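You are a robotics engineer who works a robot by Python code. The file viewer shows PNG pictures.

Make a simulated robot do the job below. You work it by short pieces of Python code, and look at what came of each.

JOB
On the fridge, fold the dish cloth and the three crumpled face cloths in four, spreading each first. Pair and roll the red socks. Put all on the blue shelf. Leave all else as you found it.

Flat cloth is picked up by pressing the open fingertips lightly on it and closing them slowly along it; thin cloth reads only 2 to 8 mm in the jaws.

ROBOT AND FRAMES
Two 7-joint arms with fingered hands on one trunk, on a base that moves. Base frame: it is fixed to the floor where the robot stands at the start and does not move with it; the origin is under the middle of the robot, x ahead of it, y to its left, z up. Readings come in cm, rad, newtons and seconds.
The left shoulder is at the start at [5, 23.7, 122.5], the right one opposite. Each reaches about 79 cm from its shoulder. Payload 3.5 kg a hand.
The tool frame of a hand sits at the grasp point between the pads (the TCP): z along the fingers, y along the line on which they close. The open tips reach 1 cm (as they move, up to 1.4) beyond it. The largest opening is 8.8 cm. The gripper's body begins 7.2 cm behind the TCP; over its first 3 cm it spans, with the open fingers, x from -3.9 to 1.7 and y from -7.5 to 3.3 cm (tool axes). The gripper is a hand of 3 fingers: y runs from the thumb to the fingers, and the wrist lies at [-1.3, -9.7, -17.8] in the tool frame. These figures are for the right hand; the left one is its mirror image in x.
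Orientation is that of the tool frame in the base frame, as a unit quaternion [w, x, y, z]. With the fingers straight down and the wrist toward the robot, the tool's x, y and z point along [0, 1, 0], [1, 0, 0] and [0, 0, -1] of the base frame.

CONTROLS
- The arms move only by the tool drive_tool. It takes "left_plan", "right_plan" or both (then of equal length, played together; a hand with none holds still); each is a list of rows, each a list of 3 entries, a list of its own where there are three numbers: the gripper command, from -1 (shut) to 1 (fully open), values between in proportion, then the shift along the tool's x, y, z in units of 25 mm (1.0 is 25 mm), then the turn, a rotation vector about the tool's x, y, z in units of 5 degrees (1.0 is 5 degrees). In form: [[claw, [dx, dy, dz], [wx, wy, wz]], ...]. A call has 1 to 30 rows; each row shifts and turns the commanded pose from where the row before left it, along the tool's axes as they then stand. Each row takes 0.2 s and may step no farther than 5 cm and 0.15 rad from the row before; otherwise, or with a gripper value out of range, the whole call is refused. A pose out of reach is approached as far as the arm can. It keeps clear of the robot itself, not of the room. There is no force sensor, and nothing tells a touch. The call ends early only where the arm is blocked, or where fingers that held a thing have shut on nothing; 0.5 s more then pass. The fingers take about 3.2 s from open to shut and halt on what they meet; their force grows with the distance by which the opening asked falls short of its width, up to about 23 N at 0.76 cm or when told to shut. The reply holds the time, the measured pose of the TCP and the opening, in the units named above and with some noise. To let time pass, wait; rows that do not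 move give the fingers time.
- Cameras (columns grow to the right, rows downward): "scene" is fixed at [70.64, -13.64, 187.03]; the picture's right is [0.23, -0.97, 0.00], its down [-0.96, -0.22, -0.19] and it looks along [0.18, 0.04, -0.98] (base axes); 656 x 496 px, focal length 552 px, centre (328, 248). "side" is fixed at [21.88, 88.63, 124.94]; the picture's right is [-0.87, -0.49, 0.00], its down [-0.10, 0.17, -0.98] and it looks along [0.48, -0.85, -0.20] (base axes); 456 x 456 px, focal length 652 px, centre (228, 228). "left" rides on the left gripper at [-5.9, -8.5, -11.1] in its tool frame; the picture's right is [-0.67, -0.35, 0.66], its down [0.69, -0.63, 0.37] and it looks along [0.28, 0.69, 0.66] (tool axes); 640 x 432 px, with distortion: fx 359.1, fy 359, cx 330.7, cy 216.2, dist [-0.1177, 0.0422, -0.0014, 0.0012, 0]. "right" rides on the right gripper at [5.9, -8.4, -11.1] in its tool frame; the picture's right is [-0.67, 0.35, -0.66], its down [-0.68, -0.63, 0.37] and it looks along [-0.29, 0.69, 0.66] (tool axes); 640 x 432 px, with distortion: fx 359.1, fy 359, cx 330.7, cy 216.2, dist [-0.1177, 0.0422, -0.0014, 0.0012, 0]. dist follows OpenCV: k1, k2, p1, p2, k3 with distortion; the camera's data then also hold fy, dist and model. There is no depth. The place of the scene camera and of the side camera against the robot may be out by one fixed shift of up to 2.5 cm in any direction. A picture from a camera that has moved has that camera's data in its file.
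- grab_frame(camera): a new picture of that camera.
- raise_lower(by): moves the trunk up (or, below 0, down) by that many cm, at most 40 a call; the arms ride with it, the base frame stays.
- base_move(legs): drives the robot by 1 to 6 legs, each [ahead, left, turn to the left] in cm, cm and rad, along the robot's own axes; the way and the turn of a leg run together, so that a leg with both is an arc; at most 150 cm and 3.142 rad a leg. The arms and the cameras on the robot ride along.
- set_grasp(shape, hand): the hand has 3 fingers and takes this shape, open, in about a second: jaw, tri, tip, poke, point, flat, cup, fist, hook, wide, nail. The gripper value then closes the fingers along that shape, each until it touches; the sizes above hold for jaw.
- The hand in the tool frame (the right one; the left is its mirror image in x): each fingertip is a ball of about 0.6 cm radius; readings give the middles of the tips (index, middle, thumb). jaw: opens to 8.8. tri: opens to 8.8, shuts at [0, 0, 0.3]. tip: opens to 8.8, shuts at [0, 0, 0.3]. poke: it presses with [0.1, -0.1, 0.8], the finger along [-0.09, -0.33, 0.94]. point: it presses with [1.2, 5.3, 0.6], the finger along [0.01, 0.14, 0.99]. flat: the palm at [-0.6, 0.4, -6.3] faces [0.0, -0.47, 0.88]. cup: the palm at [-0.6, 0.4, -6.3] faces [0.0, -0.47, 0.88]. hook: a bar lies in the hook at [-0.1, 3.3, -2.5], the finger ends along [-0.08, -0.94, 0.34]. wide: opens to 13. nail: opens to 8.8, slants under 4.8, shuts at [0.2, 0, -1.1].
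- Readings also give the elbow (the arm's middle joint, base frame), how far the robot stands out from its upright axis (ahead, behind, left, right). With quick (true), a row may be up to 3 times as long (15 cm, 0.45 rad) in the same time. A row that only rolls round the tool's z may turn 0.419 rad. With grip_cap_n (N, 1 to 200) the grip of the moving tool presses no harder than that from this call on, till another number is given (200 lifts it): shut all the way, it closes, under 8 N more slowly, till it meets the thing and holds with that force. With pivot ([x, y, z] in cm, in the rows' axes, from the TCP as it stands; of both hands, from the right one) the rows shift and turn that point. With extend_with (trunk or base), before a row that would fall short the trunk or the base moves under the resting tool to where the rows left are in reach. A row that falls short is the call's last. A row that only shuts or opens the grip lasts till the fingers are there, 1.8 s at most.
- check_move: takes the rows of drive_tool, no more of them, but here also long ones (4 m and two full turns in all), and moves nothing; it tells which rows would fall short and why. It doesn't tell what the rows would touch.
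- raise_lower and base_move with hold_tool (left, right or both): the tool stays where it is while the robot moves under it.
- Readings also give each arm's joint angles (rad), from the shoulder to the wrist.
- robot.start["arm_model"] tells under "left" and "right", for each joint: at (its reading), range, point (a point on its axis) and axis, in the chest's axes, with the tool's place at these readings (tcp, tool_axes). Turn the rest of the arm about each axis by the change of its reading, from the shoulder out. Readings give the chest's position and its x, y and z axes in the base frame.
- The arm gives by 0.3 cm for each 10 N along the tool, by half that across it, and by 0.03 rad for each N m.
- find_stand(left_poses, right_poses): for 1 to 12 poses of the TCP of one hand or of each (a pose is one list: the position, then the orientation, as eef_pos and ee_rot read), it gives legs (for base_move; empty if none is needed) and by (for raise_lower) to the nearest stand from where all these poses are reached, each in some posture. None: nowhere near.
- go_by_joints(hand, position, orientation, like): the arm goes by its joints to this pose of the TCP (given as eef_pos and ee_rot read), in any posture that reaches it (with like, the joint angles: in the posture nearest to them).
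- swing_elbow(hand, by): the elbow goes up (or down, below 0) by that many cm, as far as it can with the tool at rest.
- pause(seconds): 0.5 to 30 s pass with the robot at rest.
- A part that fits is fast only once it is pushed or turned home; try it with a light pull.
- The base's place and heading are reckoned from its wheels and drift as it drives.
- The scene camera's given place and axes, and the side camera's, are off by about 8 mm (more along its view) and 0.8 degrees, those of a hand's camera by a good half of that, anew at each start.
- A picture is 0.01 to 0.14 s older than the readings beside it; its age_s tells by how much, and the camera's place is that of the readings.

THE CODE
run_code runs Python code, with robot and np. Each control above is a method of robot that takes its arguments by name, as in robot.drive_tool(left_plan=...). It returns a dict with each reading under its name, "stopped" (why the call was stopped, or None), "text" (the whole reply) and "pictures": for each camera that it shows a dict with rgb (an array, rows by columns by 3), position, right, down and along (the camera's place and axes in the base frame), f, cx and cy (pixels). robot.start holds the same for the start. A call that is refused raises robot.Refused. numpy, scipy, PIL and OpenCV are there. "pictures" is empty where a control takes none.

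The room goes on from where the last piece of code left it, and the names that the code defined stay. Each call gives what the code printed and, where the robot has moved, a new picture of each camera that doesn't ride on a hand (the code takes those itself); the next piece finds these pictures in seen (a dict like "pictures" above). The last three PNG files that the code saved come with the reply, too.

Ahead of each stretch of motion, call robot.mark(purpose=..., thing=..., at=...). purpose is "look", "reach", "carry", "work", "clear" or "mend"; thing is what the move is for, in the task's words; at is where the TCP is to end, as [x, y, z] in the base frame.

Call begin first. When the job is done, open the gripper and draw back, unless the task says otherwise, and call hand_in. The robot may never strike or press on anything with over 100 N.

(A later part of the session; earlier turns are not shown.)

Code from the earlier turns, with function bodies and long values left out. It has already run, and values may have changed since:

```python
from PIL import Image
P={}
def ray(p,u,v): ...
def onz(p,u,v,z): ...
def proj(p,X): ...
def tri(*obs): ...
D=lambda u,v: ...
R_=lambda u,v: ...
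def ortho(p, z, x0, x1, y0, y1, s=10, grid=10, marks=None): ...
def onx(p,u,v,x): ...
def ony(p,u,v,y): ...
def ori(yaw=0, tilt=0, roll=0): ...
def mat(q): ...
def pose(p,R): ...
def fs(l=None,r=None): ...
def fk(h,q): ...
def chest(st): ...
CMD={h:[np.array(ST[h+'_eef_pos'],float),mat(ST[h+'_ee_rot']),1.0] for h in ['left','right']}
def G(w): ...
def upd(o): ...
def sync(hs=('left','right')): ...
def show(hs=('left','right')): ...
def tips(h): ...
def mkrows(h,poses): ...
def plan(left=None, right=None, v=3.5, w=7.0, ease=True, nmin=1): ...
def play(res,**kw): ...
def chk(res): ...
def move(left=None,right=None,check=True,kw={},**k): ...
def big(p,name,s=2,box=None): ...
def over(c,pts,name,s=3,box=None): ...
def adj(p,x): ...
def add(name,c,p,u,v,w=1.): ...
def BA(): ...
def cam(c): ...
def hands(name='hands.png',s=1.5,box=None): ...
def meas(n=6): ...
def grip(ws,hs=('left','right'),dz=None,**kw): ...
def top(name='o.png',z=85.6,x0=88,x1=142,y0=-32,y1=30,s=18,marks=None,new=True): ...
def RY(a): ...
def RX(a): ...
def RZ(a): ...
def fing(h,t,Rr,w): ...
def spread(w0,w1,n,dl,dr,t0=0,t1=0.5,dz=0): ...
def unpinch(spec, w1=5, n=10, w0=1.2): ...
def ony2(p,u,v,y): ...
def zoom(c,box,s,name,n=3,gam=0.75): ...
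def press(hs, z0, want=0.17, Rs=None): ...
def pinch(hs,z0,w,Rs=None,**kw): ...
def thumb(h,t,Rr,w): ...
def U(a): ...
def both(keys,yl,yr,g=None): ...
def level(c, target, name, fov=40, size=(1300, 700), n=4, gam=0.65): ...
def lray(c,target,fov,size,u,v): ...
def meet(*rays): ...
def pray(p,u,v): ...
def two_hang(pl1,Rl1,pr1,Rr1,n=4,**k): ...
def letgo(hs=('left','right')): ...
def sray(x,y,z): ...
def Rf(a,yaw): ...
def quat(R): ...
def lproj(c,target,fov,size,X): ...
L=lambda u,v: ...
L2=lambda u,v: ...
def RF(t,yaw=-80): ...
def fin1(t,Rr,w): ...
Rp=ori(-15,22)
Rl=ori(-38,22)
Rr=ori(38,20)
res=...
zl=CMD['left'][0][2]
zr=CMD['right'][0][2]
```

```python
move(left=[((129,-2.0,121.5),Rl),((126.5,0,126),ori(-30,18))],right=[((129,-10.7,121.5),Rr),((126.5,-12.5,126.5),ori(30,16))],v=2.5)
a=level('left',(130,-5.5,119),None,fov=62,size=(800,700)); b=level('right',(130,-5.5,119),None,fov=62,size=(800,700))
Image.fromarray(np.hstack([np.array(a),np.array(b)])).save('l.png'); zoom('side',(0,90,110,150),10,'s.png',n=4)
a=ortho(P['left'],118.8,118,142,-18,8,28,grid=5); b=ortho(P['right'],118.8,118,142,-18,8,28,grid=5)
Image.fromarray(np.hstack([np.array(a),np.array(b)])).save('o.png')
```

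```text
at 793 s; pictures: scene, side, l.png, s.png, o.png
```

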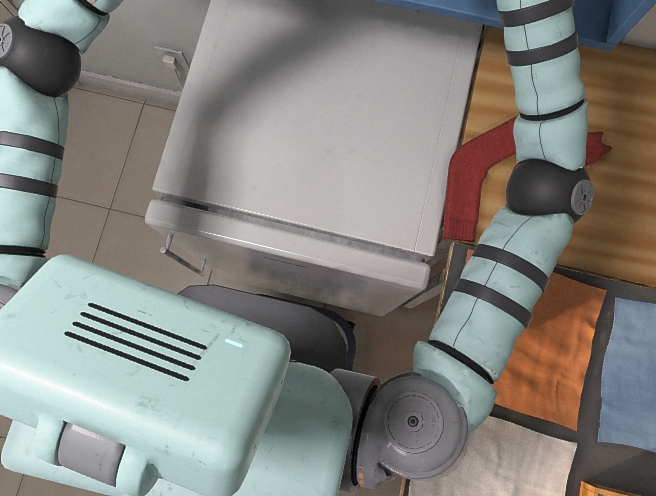

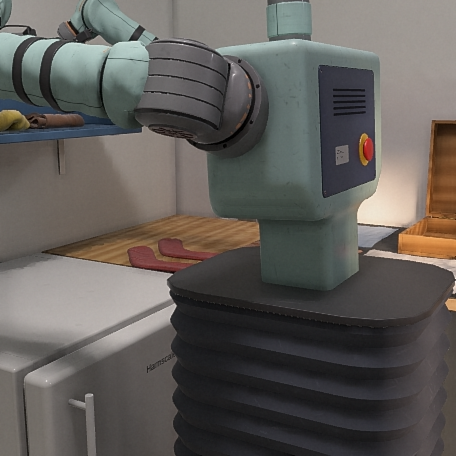

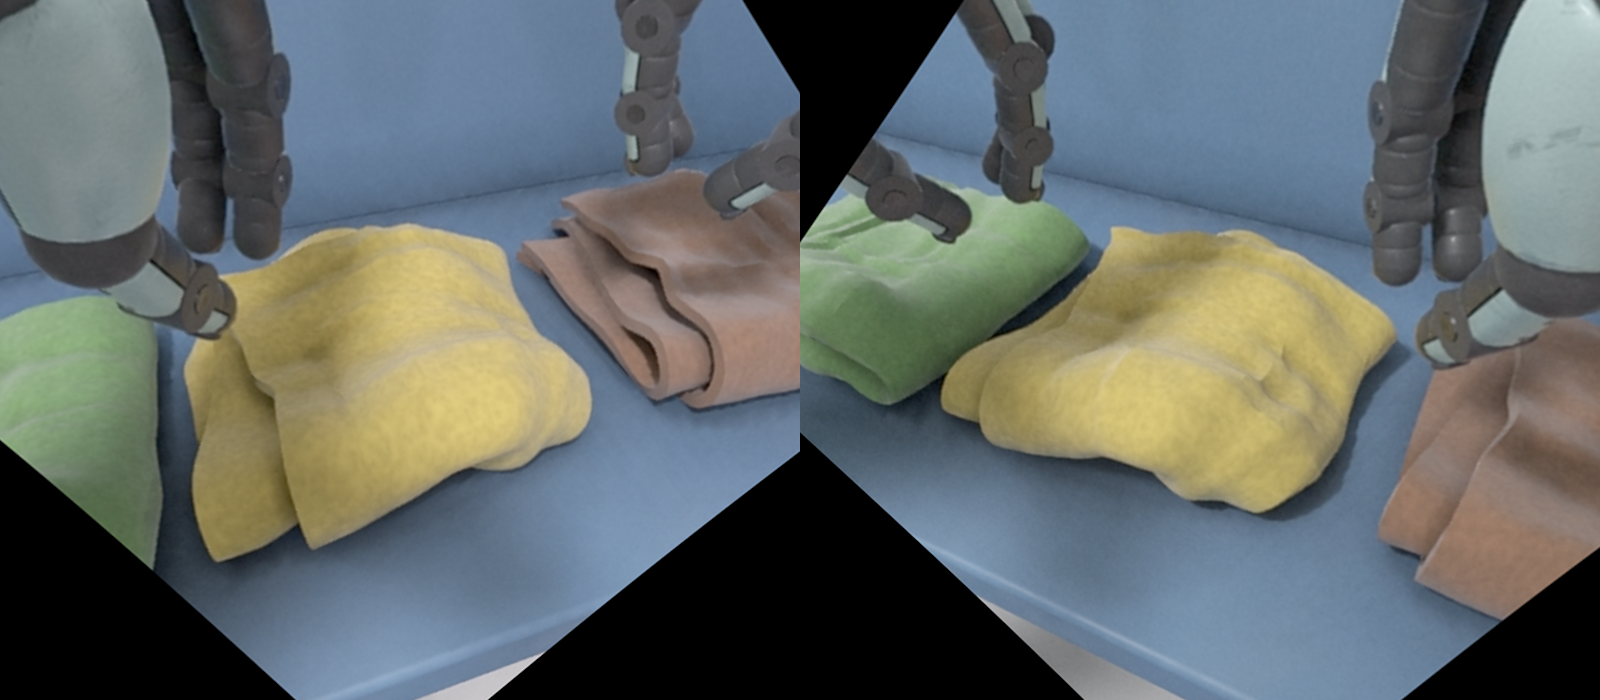

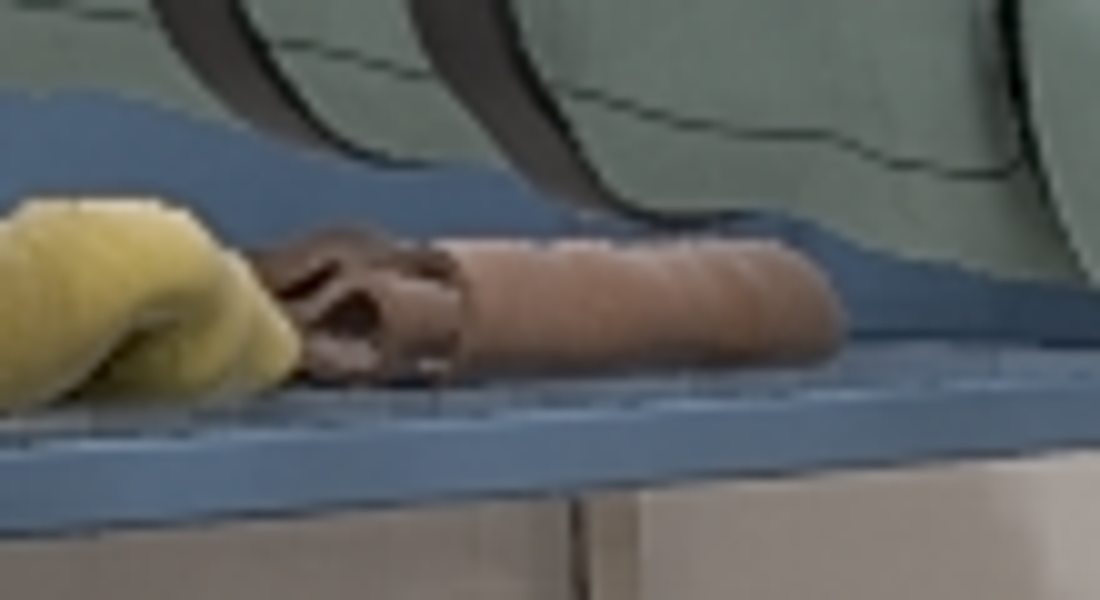

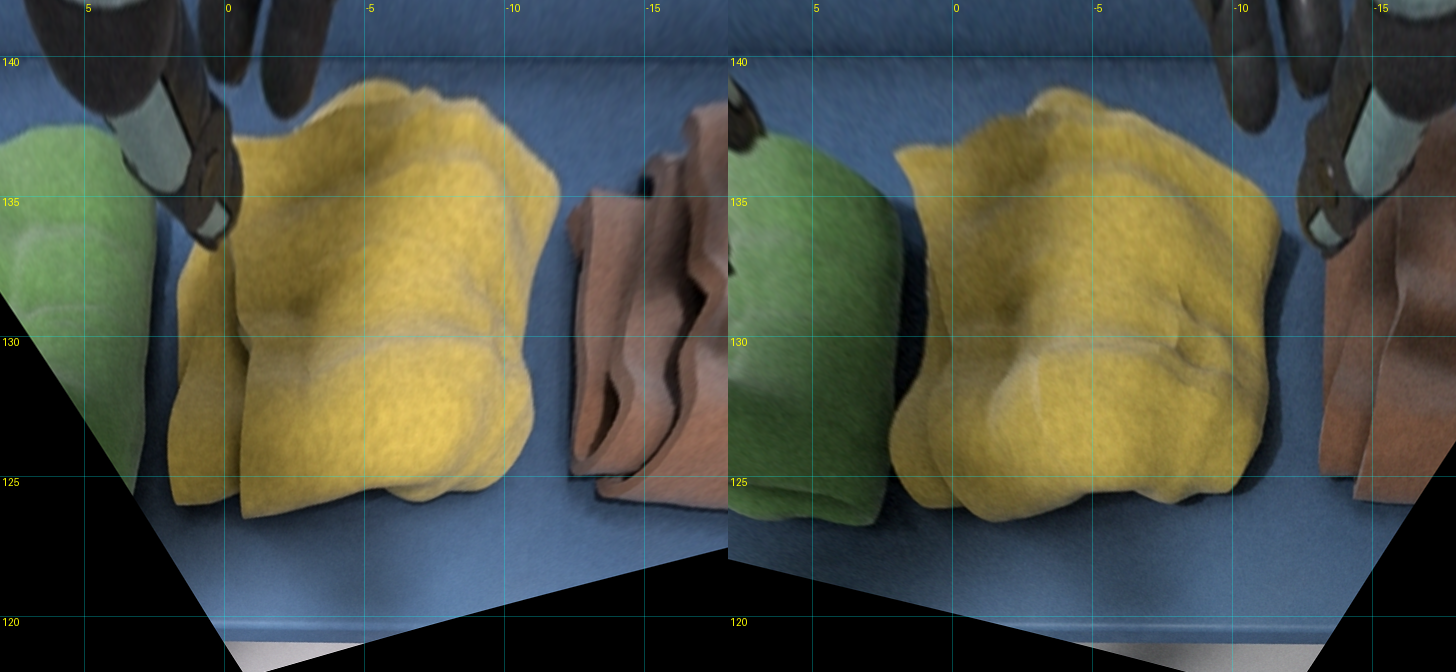

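```python
robot.mark(purpose='mend',thing='yellow face cloth',at=[129.8,-11,119.2])
Rl=ori(-48,20); Rr=ori(8,4)
res=plan(left=[((129.3,-1.8,123.5),Rl,G(1.0)),((129.6,-2.3,121),Rl),((129.6,-2.3,119.25),Rl)],
         right=[((128.8,-9,125),ori(14,8),G(4.0)),((129.8,-7.7,123),Rr),((129.8,-7.6,122),Rr)],v=1.8)
if chk(res): play(res)
show(['left','right']); print(tips('left'),tips('right'))
move(right=[((129.8,-7.9,120.8),Rr),((129.8,-8.8,119.5),Rr)],v=0.7)
show(['left','right']); print(tips('right'));hands('hands.png',1.2)
```

```text
t 795.8 stopped None base [59.94, -0.04, -0.001] chest [59.17, -0.05, 123.16]
  left [129.79  -2.25 119.5 ] err [0.19 0.05 0.25] rot [-0.4 -0.2  0.2] w 0.96 elb [95.1, 22.1, 125.5] q [ 1.59  0.35 -0.7   0.67  1.68 -1.08 -0.05]
  right [129.91  -8.01 121.63] err [ 0.11 -0.41 -0.37] rot [-0.3 -0.2 -0.4] w 3.92 elb [94.8, -22.7, 128.7] q [ 1.68  0.39 -0.7   0.69  1.32 -1.57  0.87]
[[130.18  -3.43 119.6 ]
 [131.16  -2.51 119.63]
 [129.24  -1.58 118.92]] [[132.41  -7.18 121.51]
 [132.63  -8.53 121.52]
 [127.22  -8.39 121.33]]
t 797.5 stopped None base [59.94, -0.04, -0.001] chest [59.16, -0.06, 123.16]
  left [129.79  -2.28 119.52] err [0.19 0.02 0.27] rot [-0.4 -0.2  0.2] w 1.12 elb [95.1, 22.1, 125.5] q [ 1.59  0.35 -0.7   0.67  1.68 -1.08 -0.06]
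  right [129.82  -9.19 119.17] err [ 0.02 -0.39 -0.33] rot [-0.3 -0.2 -0.4] w 3.96 elb [95.0, -24.6, 126.6] q [ 1.6   0.43 -0.7   0.79  1.3  -1.57  0.9 ]
[[132.32  -8.36 119.05]
 [132.54  -9.71 119.06]
 [127.13  -9.57 118.87]]
at 798 s; pictures: scene, side, hands.png
```

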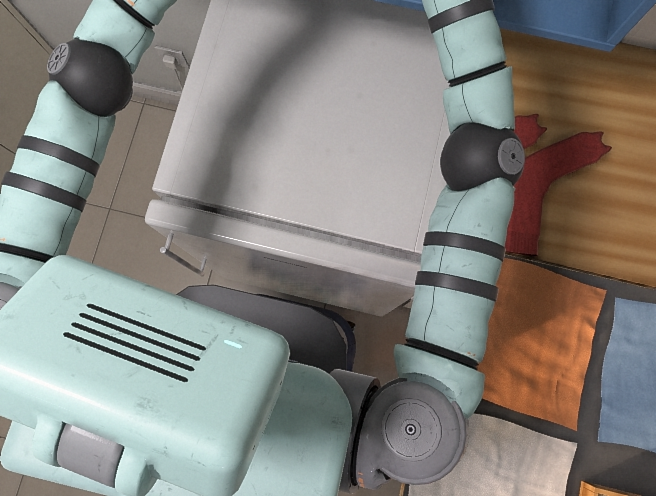

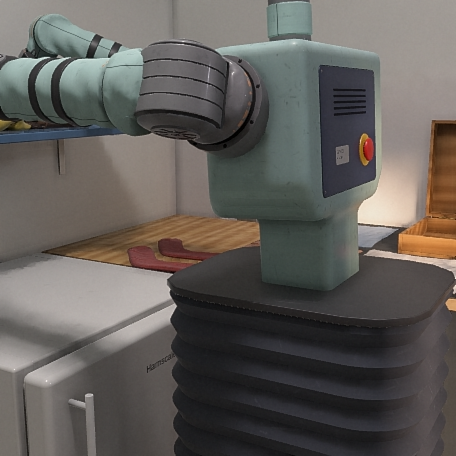

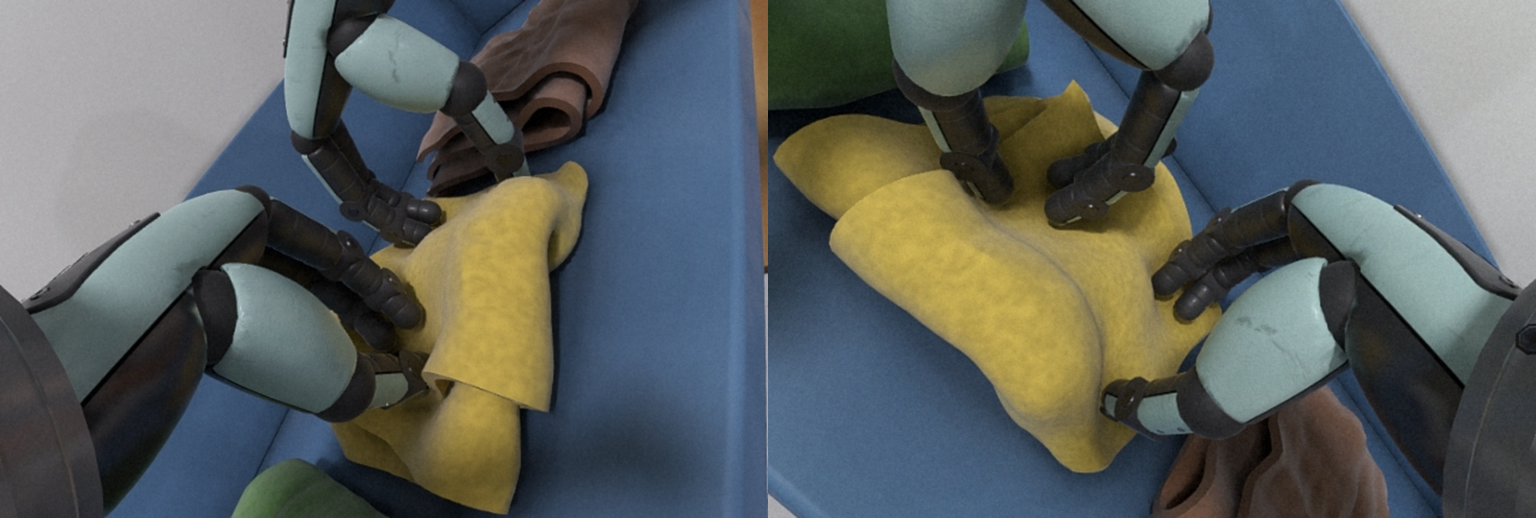

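```python
move(right=[((129.8,-8.95,119.25),Rr),((129.7,-10.5,119.2),Rr)],v=0.4)
show(['left','right']); print(tips('right'));hands('hands.png',1.2)
```

```text
t 799.6 stopped None base [59.94, -0.04, -0.001] chest [59.18, -0.09, 123.16]
  left [129.78  -2.31 119.53] err [ 0.18 -0.01  0.28] rot [-0.4 -0.2  0.2] w 1.04 elb [95.1, 22.1, 125.5] q [ 1.58  0.35 -0.7   0.67  1.68 -1.08 -0.05]
  right [129.73 -10.96 118.75] err [ 0.03 -0.46 -0.45] rot [-0.3 -0.2 -0.4] w 4.02 elb [94.9, -26.2, 125.9] q [ 1.56  0.47 -0.69  0.85  1.31 -1.58  0.89]
[[132.23 -10.13 118.63]
 [132.38 -11.5  118.65]
 [127.08 -11.44 118.38]]
at 800 s; pictures: scene, side, hands.png
```

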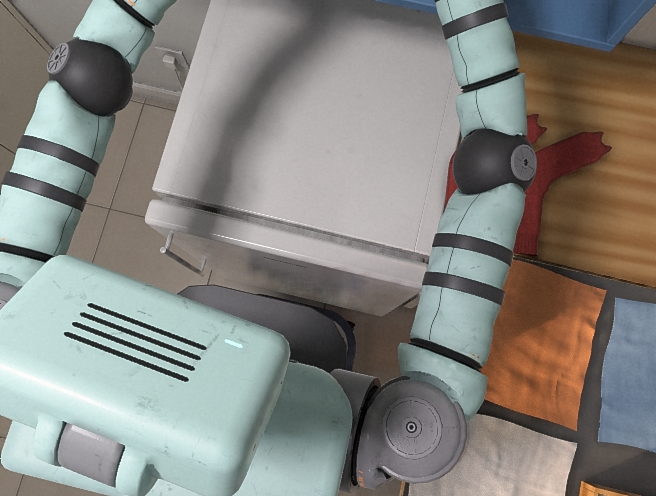

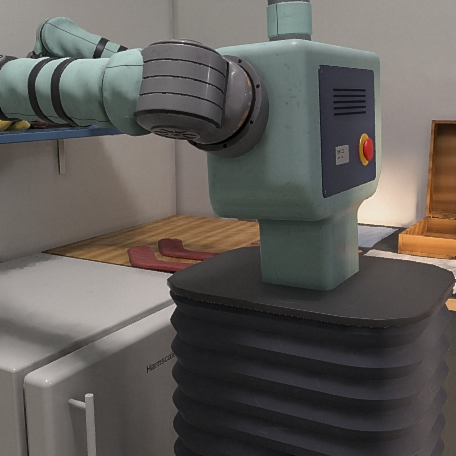

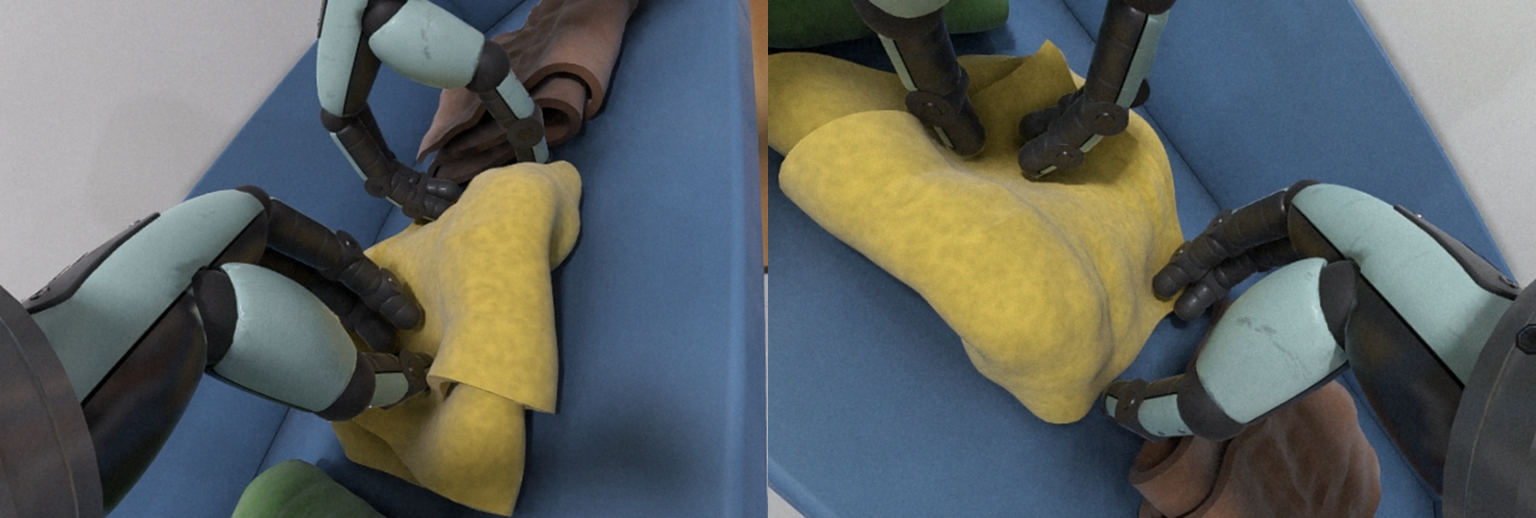

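```python
robot.mark(purpose='clear',thing='yellow face cloth',at=[120,-14,128])
move(left=[((129.6,-2.3,121.8),Rl),((126,2,127),ori(-35,16))],right=[((129.7,-10.9,122),Rr),((125,-12,128),ori(20,12))],v=2.8)
a=level('left',(130,-5.5,119),None,fov=62,size=(800,700)); b=level('right',(130,-5.5,119),None,fov=62,size=(800,700))
Image.fromarray(np.hstack([np.array(a),np.array(b)])).save('l.png'); zoom('side',(0,90,110,150),10,'s.png',n=4)
a=ortho(P['left'],118.8,118,142,-18,8,28,grid=5); b=ortho(P['right'],118.8,118,142,-18,8,28,grid=5)
Image.fromarray(np.hstack([np.array(a),np.array(b)])).save('o.png')
```

```text
at 802 s; pictures: scene, side, l.png, s.png, o.png
```

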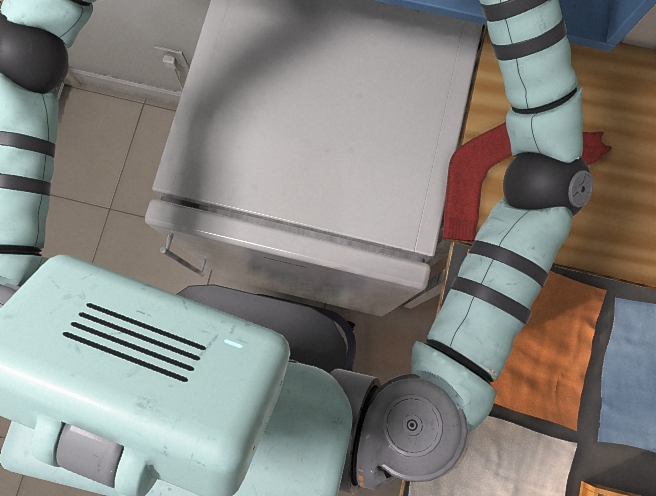

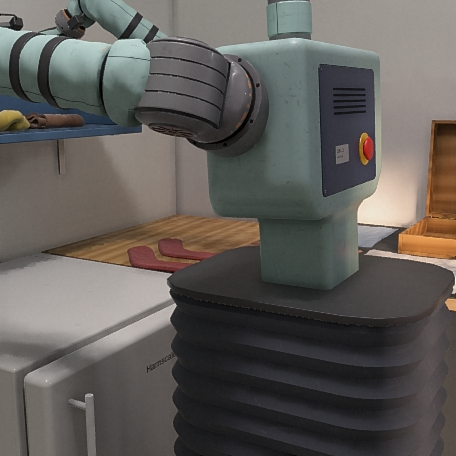

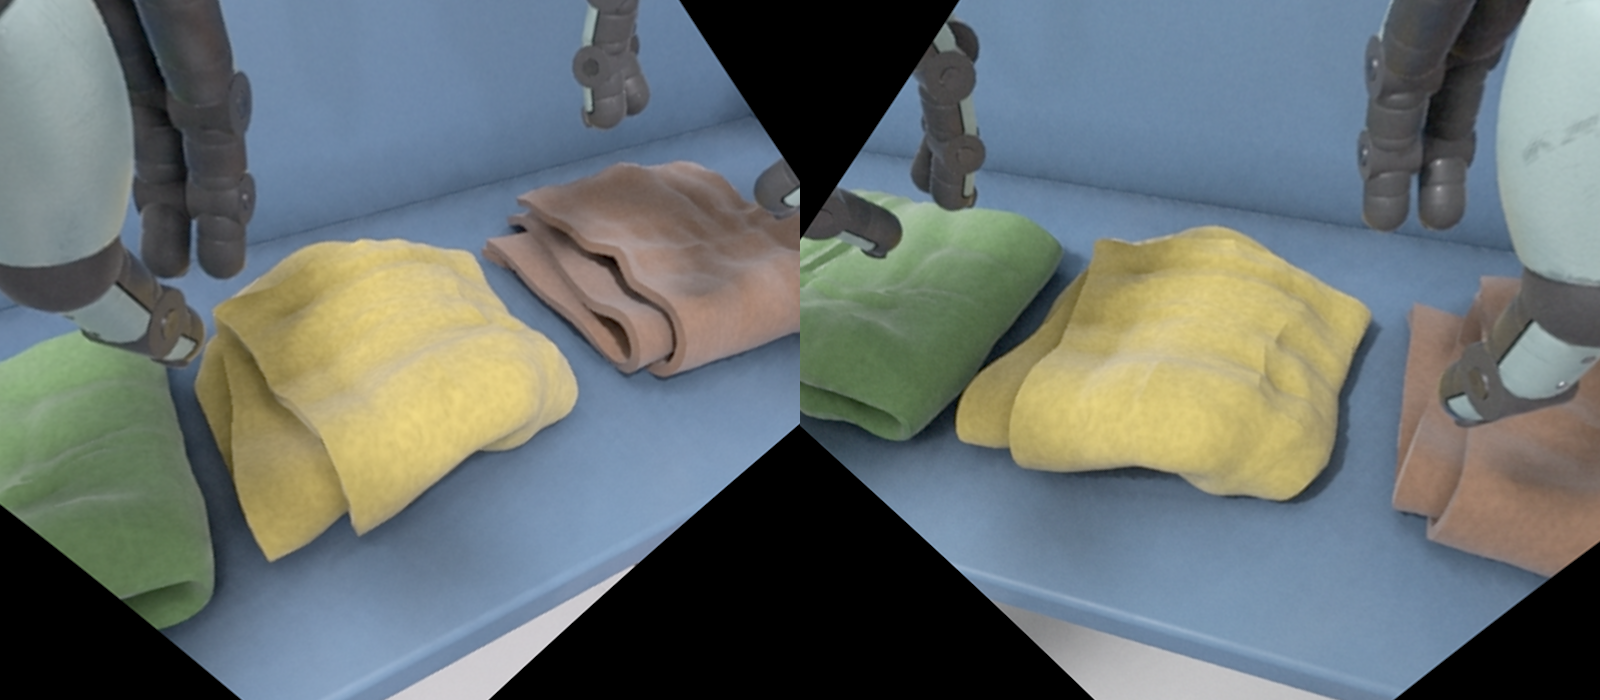

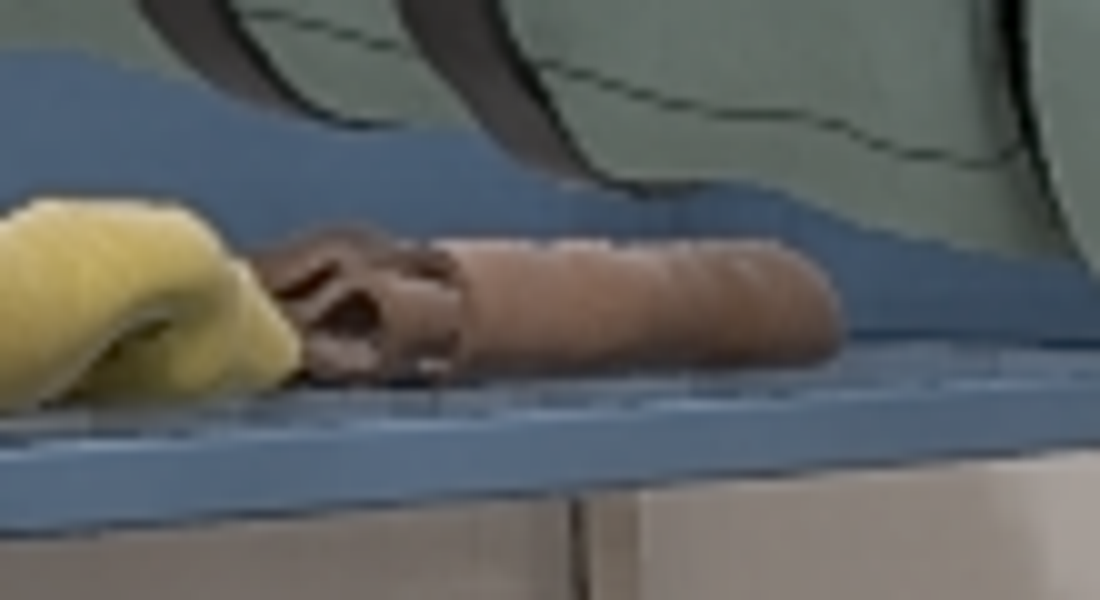

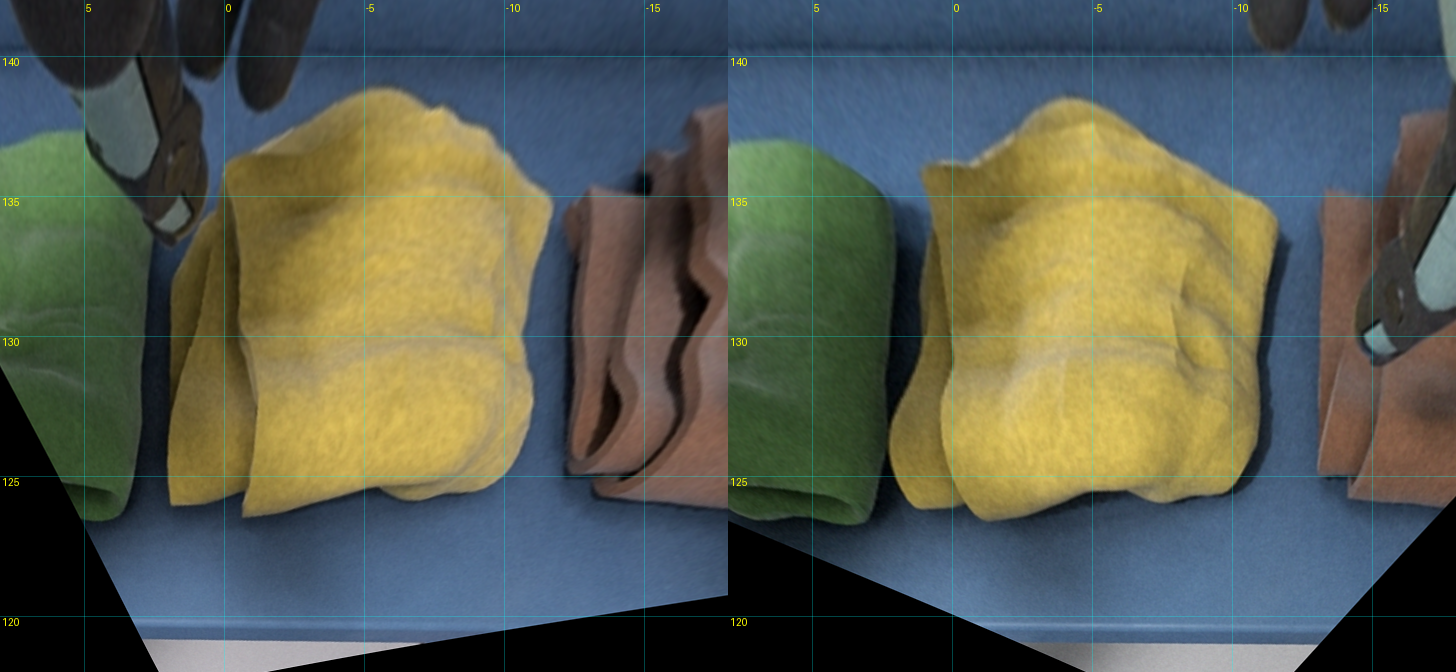

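```python
robot.mark(purpose='reach',thing='dish cloth',at=[123,29,130])
move(left=[((124,16,131),ori(-15,12),G(4.4)),((122,31,131),ori(0,8))],right=[((116,-14,130),ori(-5,12)),((113,-10,131),ori(15,15))],v=4)
level('left',(129,27,118),'l.png',fov=60,size=(1300,1000))
ortho(P['left'],118.0,116,143,10,42,36,grid=5).save('o.png'); big(cam('right'),'r.png',2)
```

```text
at 805 s; pictures: scene, side, l.png, o.png, r.png
```

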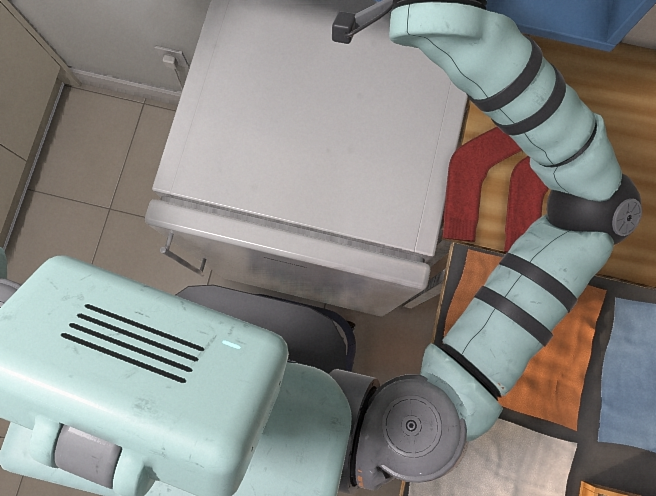

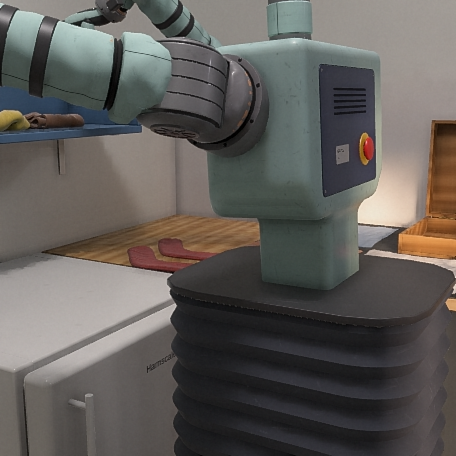

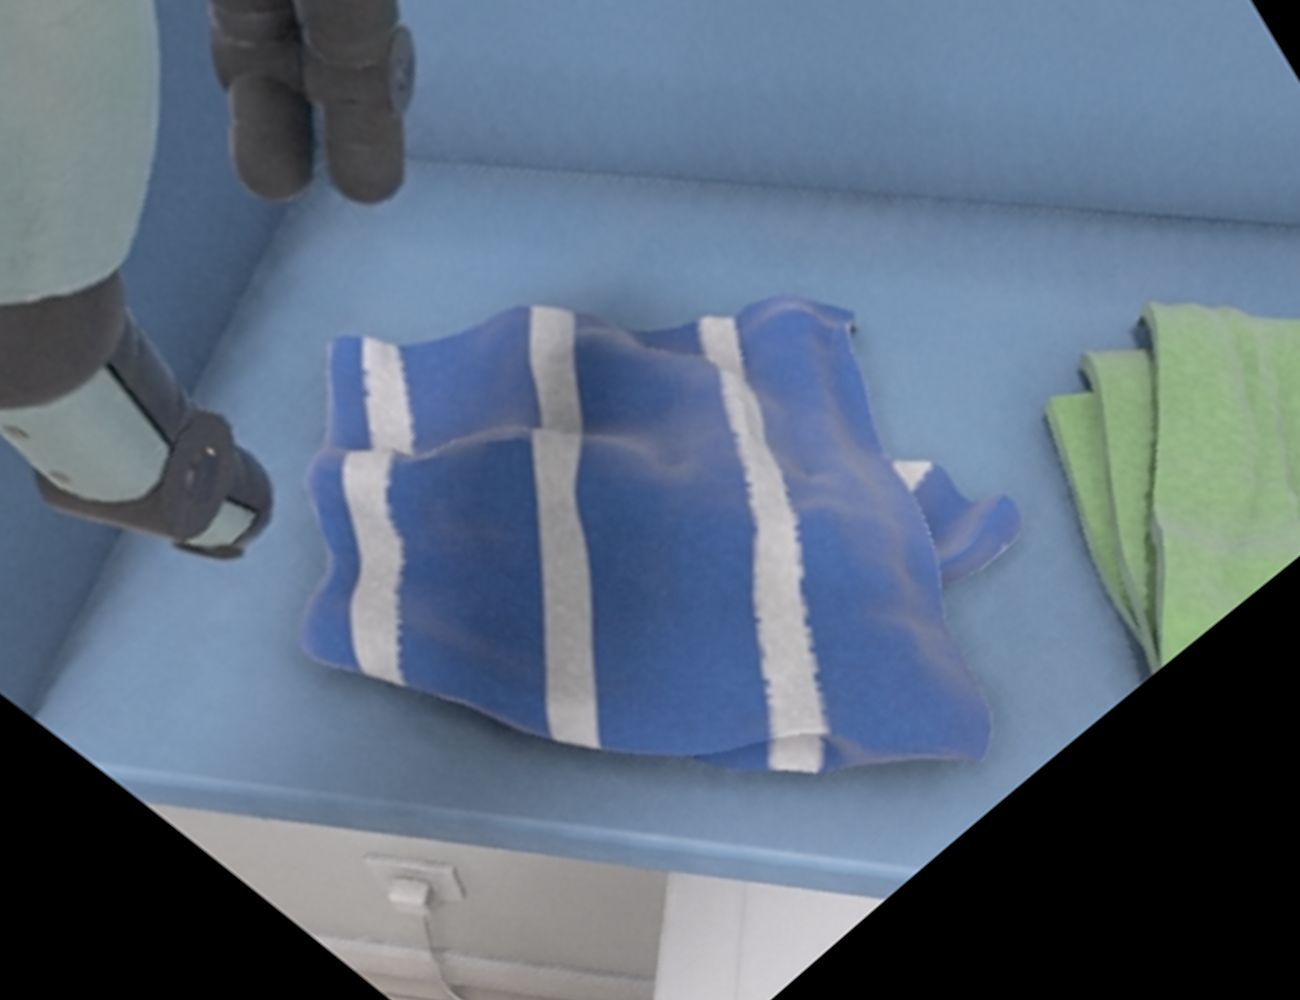

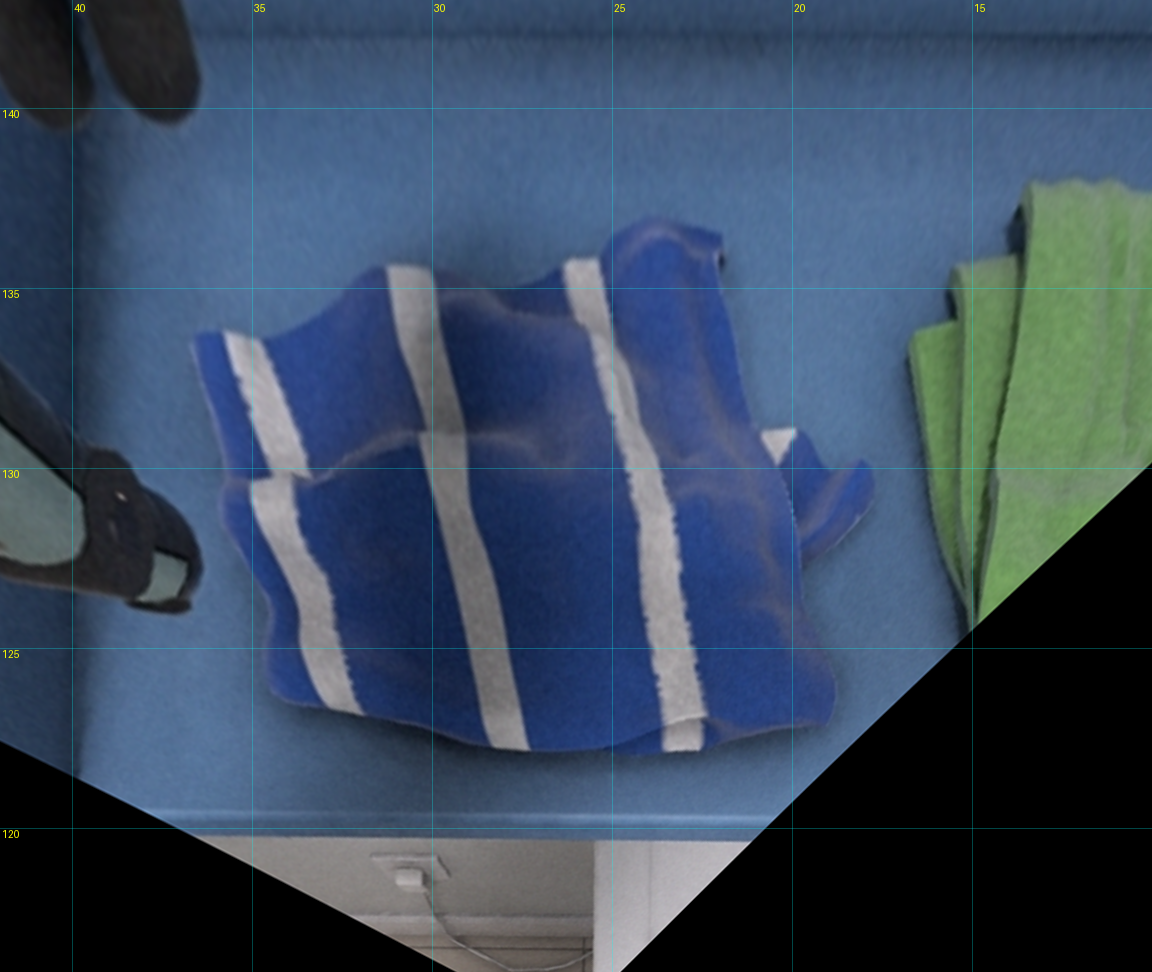

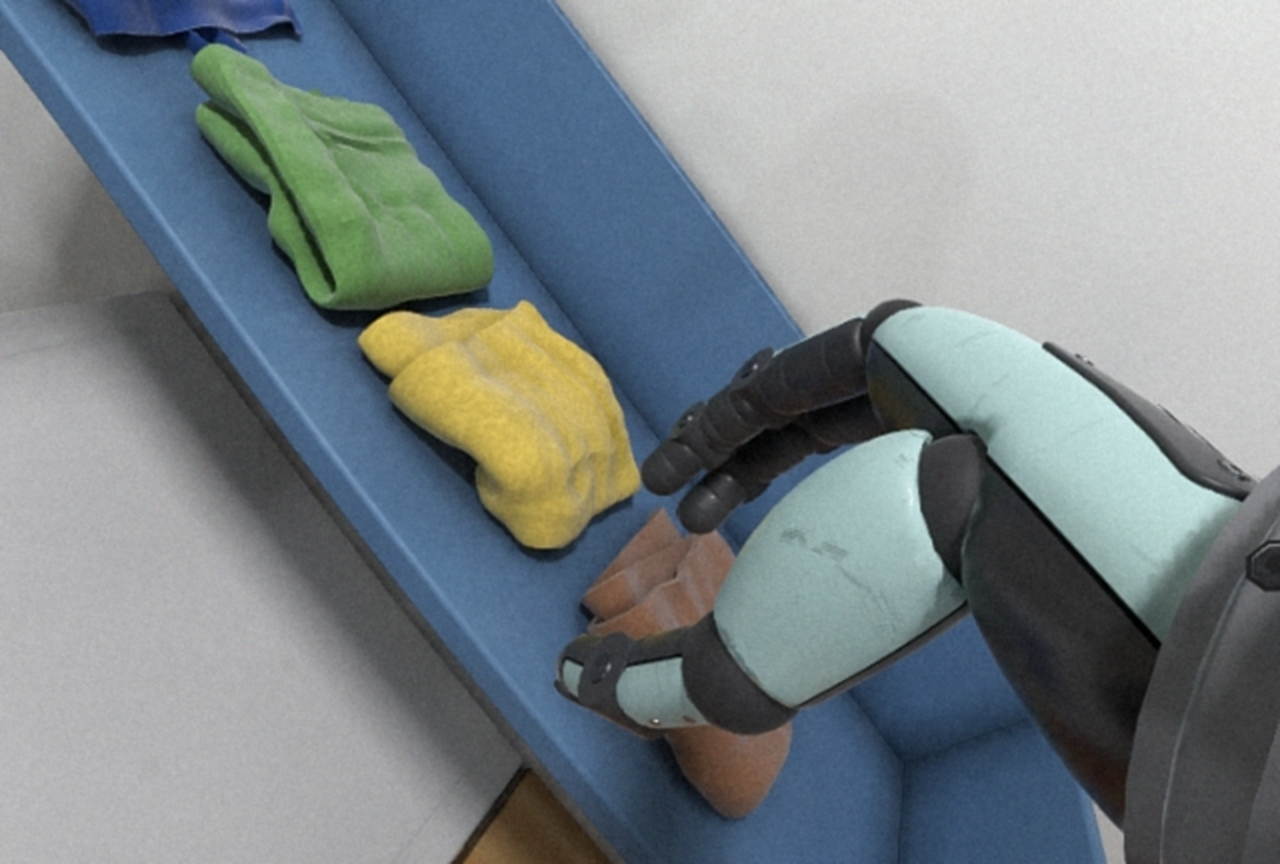

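```python
robot.mark(purpose='mend',thing='dish cloth',at=[128.5,19.3,118.3])
P0=dict(P['left']); im0=level('left',(129.5,19.5,118),None,fov=22,size=(700,700)); c0=P['left']['position'].copy()
o=robot.set_grasp(shape='tip',hand='left'); upd(o); CMD['left'][2]=1.0
move(left=[((126,22,126),ori(-8,4),G(3.6)),((127.8,19.5,122.5),ori(-10,3))],v=3)
show(['left']); print(tips('left'))
im1=level('left',(129.5,19.5,118),None,fov=36,size=(700,700)); c1=P['left']['position'].copy(); print(c0,c1)
Image.fromarray(np.hstack([np.array(im0),np.array(im1)])).save('l.png'); big(P['left'],'r.png',2)
```

```text
t 807.8 stopped None base [59.94, -0.04, -0.001] chest [59.14, -0.04, 123.27]
  left [127.88  19.45 122.45] err [ 0.08 -0.05 -0.05] rot [-0.3 -0.3 -0.1] w 3.52 elb [92.9, 33.9, 129.4] q [ 1.6   0.78 -0.89  0.99  1.66 -1.54  0.81]
[[130.23  18.97 122.2 ]
 [127.42  20.32 126.25]
 [125.48  19.9  122.08]]
[111.95  24.95 140.82] [117.85  15.04 133.3 ]
at 808 s; pictures: scene, side, l.png, r.png
```

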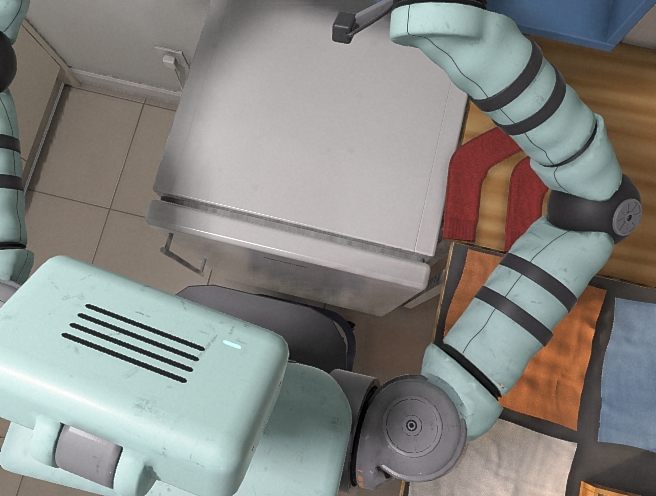

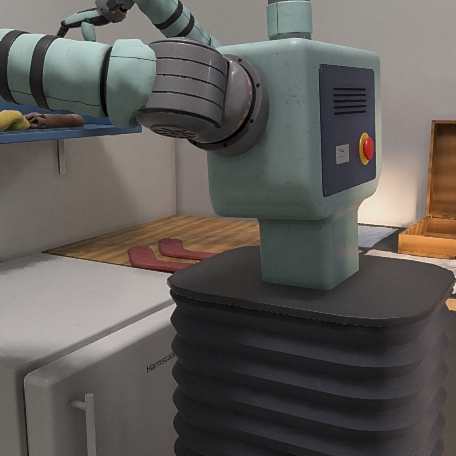

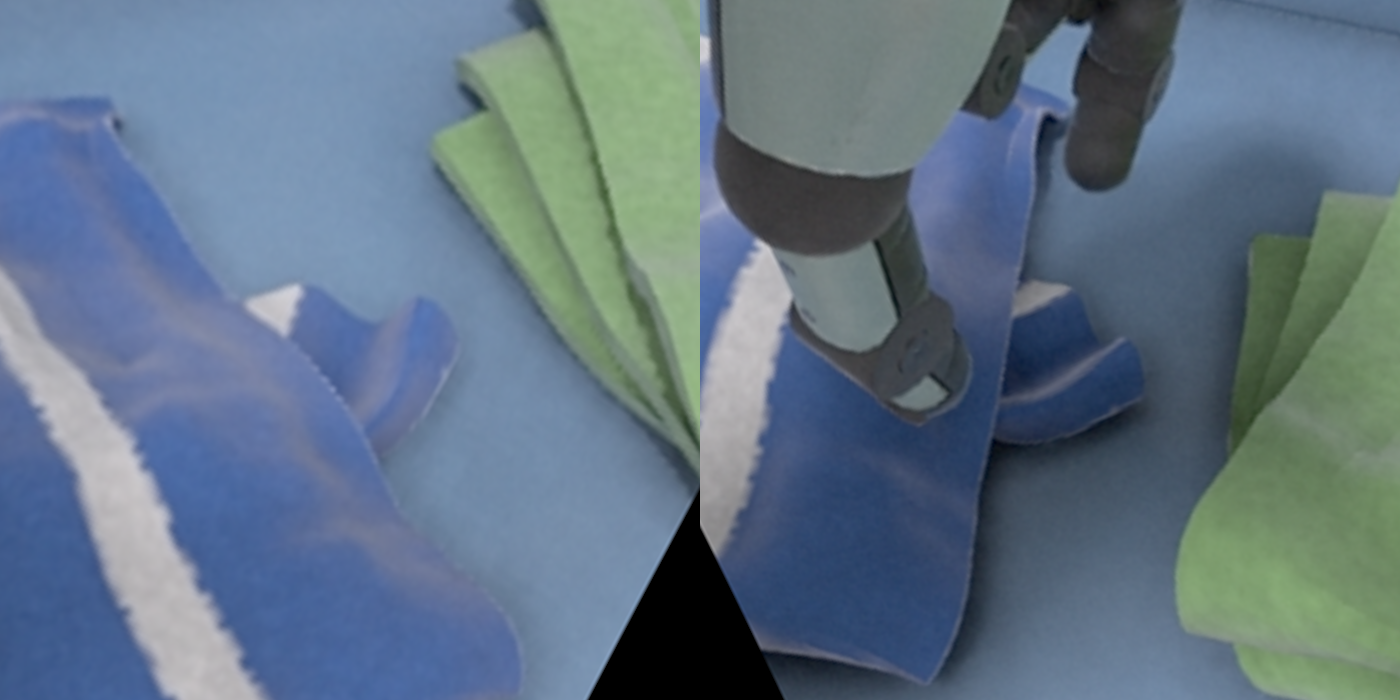

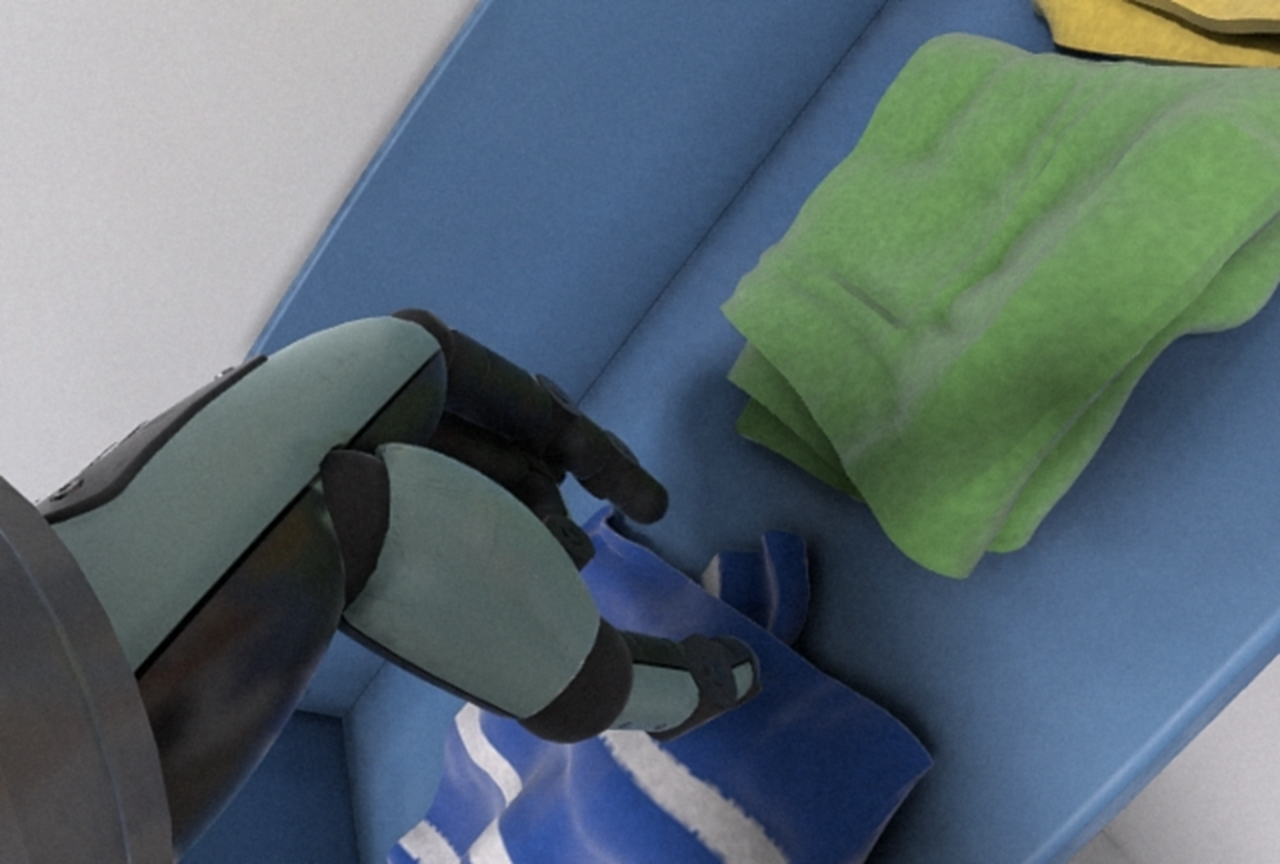

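```python
T=(129.5,19.5,118)
def tri(a,b): return meet(lray(c0,T,22,(700,700),*a),lray(c1,T,36,(700,700),*b))
for n,a,b in [('stripe end',(303,287),(370,290)),('corner',(459,345),(442,397)),('ridge far',(420,297),(425,337)),('valley',(378,324),(395,348)),('A',(112,100),(370,105)),('green c',(432,150),(552,238)),('hem',(400,440),(330,443)),('top hem1',(250,308),(315,300)),('top hem2',(380,460),(293,440))]:
    print(n,tri(a,b))
```

```text
stripe end (array([131.31,  19.77, 117.66]), [0.0, 0.0])
corner (array([129.35,  17.66, 117.64]), [0.0, 0.0])
ridge far (array([129.84,  18.2 , 118.52]), [0.02, 0.02])
valley (array([130.1 ,  18.82, 117.7 ]), [0.02, 0.02])
A (array([136.97,  21.85, 117.46]), [0.01, 0.01])
green c (array([133.45,  16.75, 118.1 ]), [0.07, 0.07])
hem (array([127.75,  19.2 , 117.62]), [0.04, 0.04])
top hem1 (array([130.98,  20.76, 117.57]), [0.17, 0.17])
top hem2 (array([127.29,  19.7 , 117.99]), [0.01, 0.01])
at 808 s; pictures: none, as the robot has not moved
```

```python
Rp=ori(21,3)
move(left=[((128.5,18.9,120.5),Rp,G(2.4)),((128.55,18.95,119.2),Rp)],v=1.5,nmin=6)
dz=press(['left'],118.45,want=0.14)
big(cam('left'),'a.png',2)
grip([2.0,1.6,1.2,0,0],hs=['left'],dz=dz); show(['left'])
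move(left=[((128.3,19.2,120.5),Rp)],v=1.2); show(['left'])
big(cam('left'),'b.png',2)
```

```text
press {'left': (118.49, np.float64(0.04))}
  press {'left': (118.22, np.float64(-0.03))}
  press {'left': (118.22, np.float64(0.17))}
  tips left [[130.39, 19.63, 118.12], [127.79, 19.58, 122.13], [127.06, 18.36, 117.91]]
t 814.1 stopped None base [59.94, -0.04, -0.001] chest [59.15, -0.07, 123.3]
  left [128.71  18.94 118.08] err [ 0.16 -0.01  0.01] rot [-0.2 -0.4  0. ] w 0.86 elb [93.8, 31.0, 129.2] q [ 1.64  0.69 -1.1   0.99  1.49 -1.68  1.51]
t 815.3 stopped None base [59.94, -0.04, -0.001] chest [59.15, -0.07, 123.3]
  left [128.44  19.26 120.49] err [ 0.14  0.06 -0.01] rot [-0.2 -0.4  0. ] w 0.52 elb [93.7, 30.9, 130.4] q [ 1.67  0.7  -1.09  0.98  1.52 -1.72  1.5 ]
at 815 s; pictures: scene, side, a.png, b.png
```

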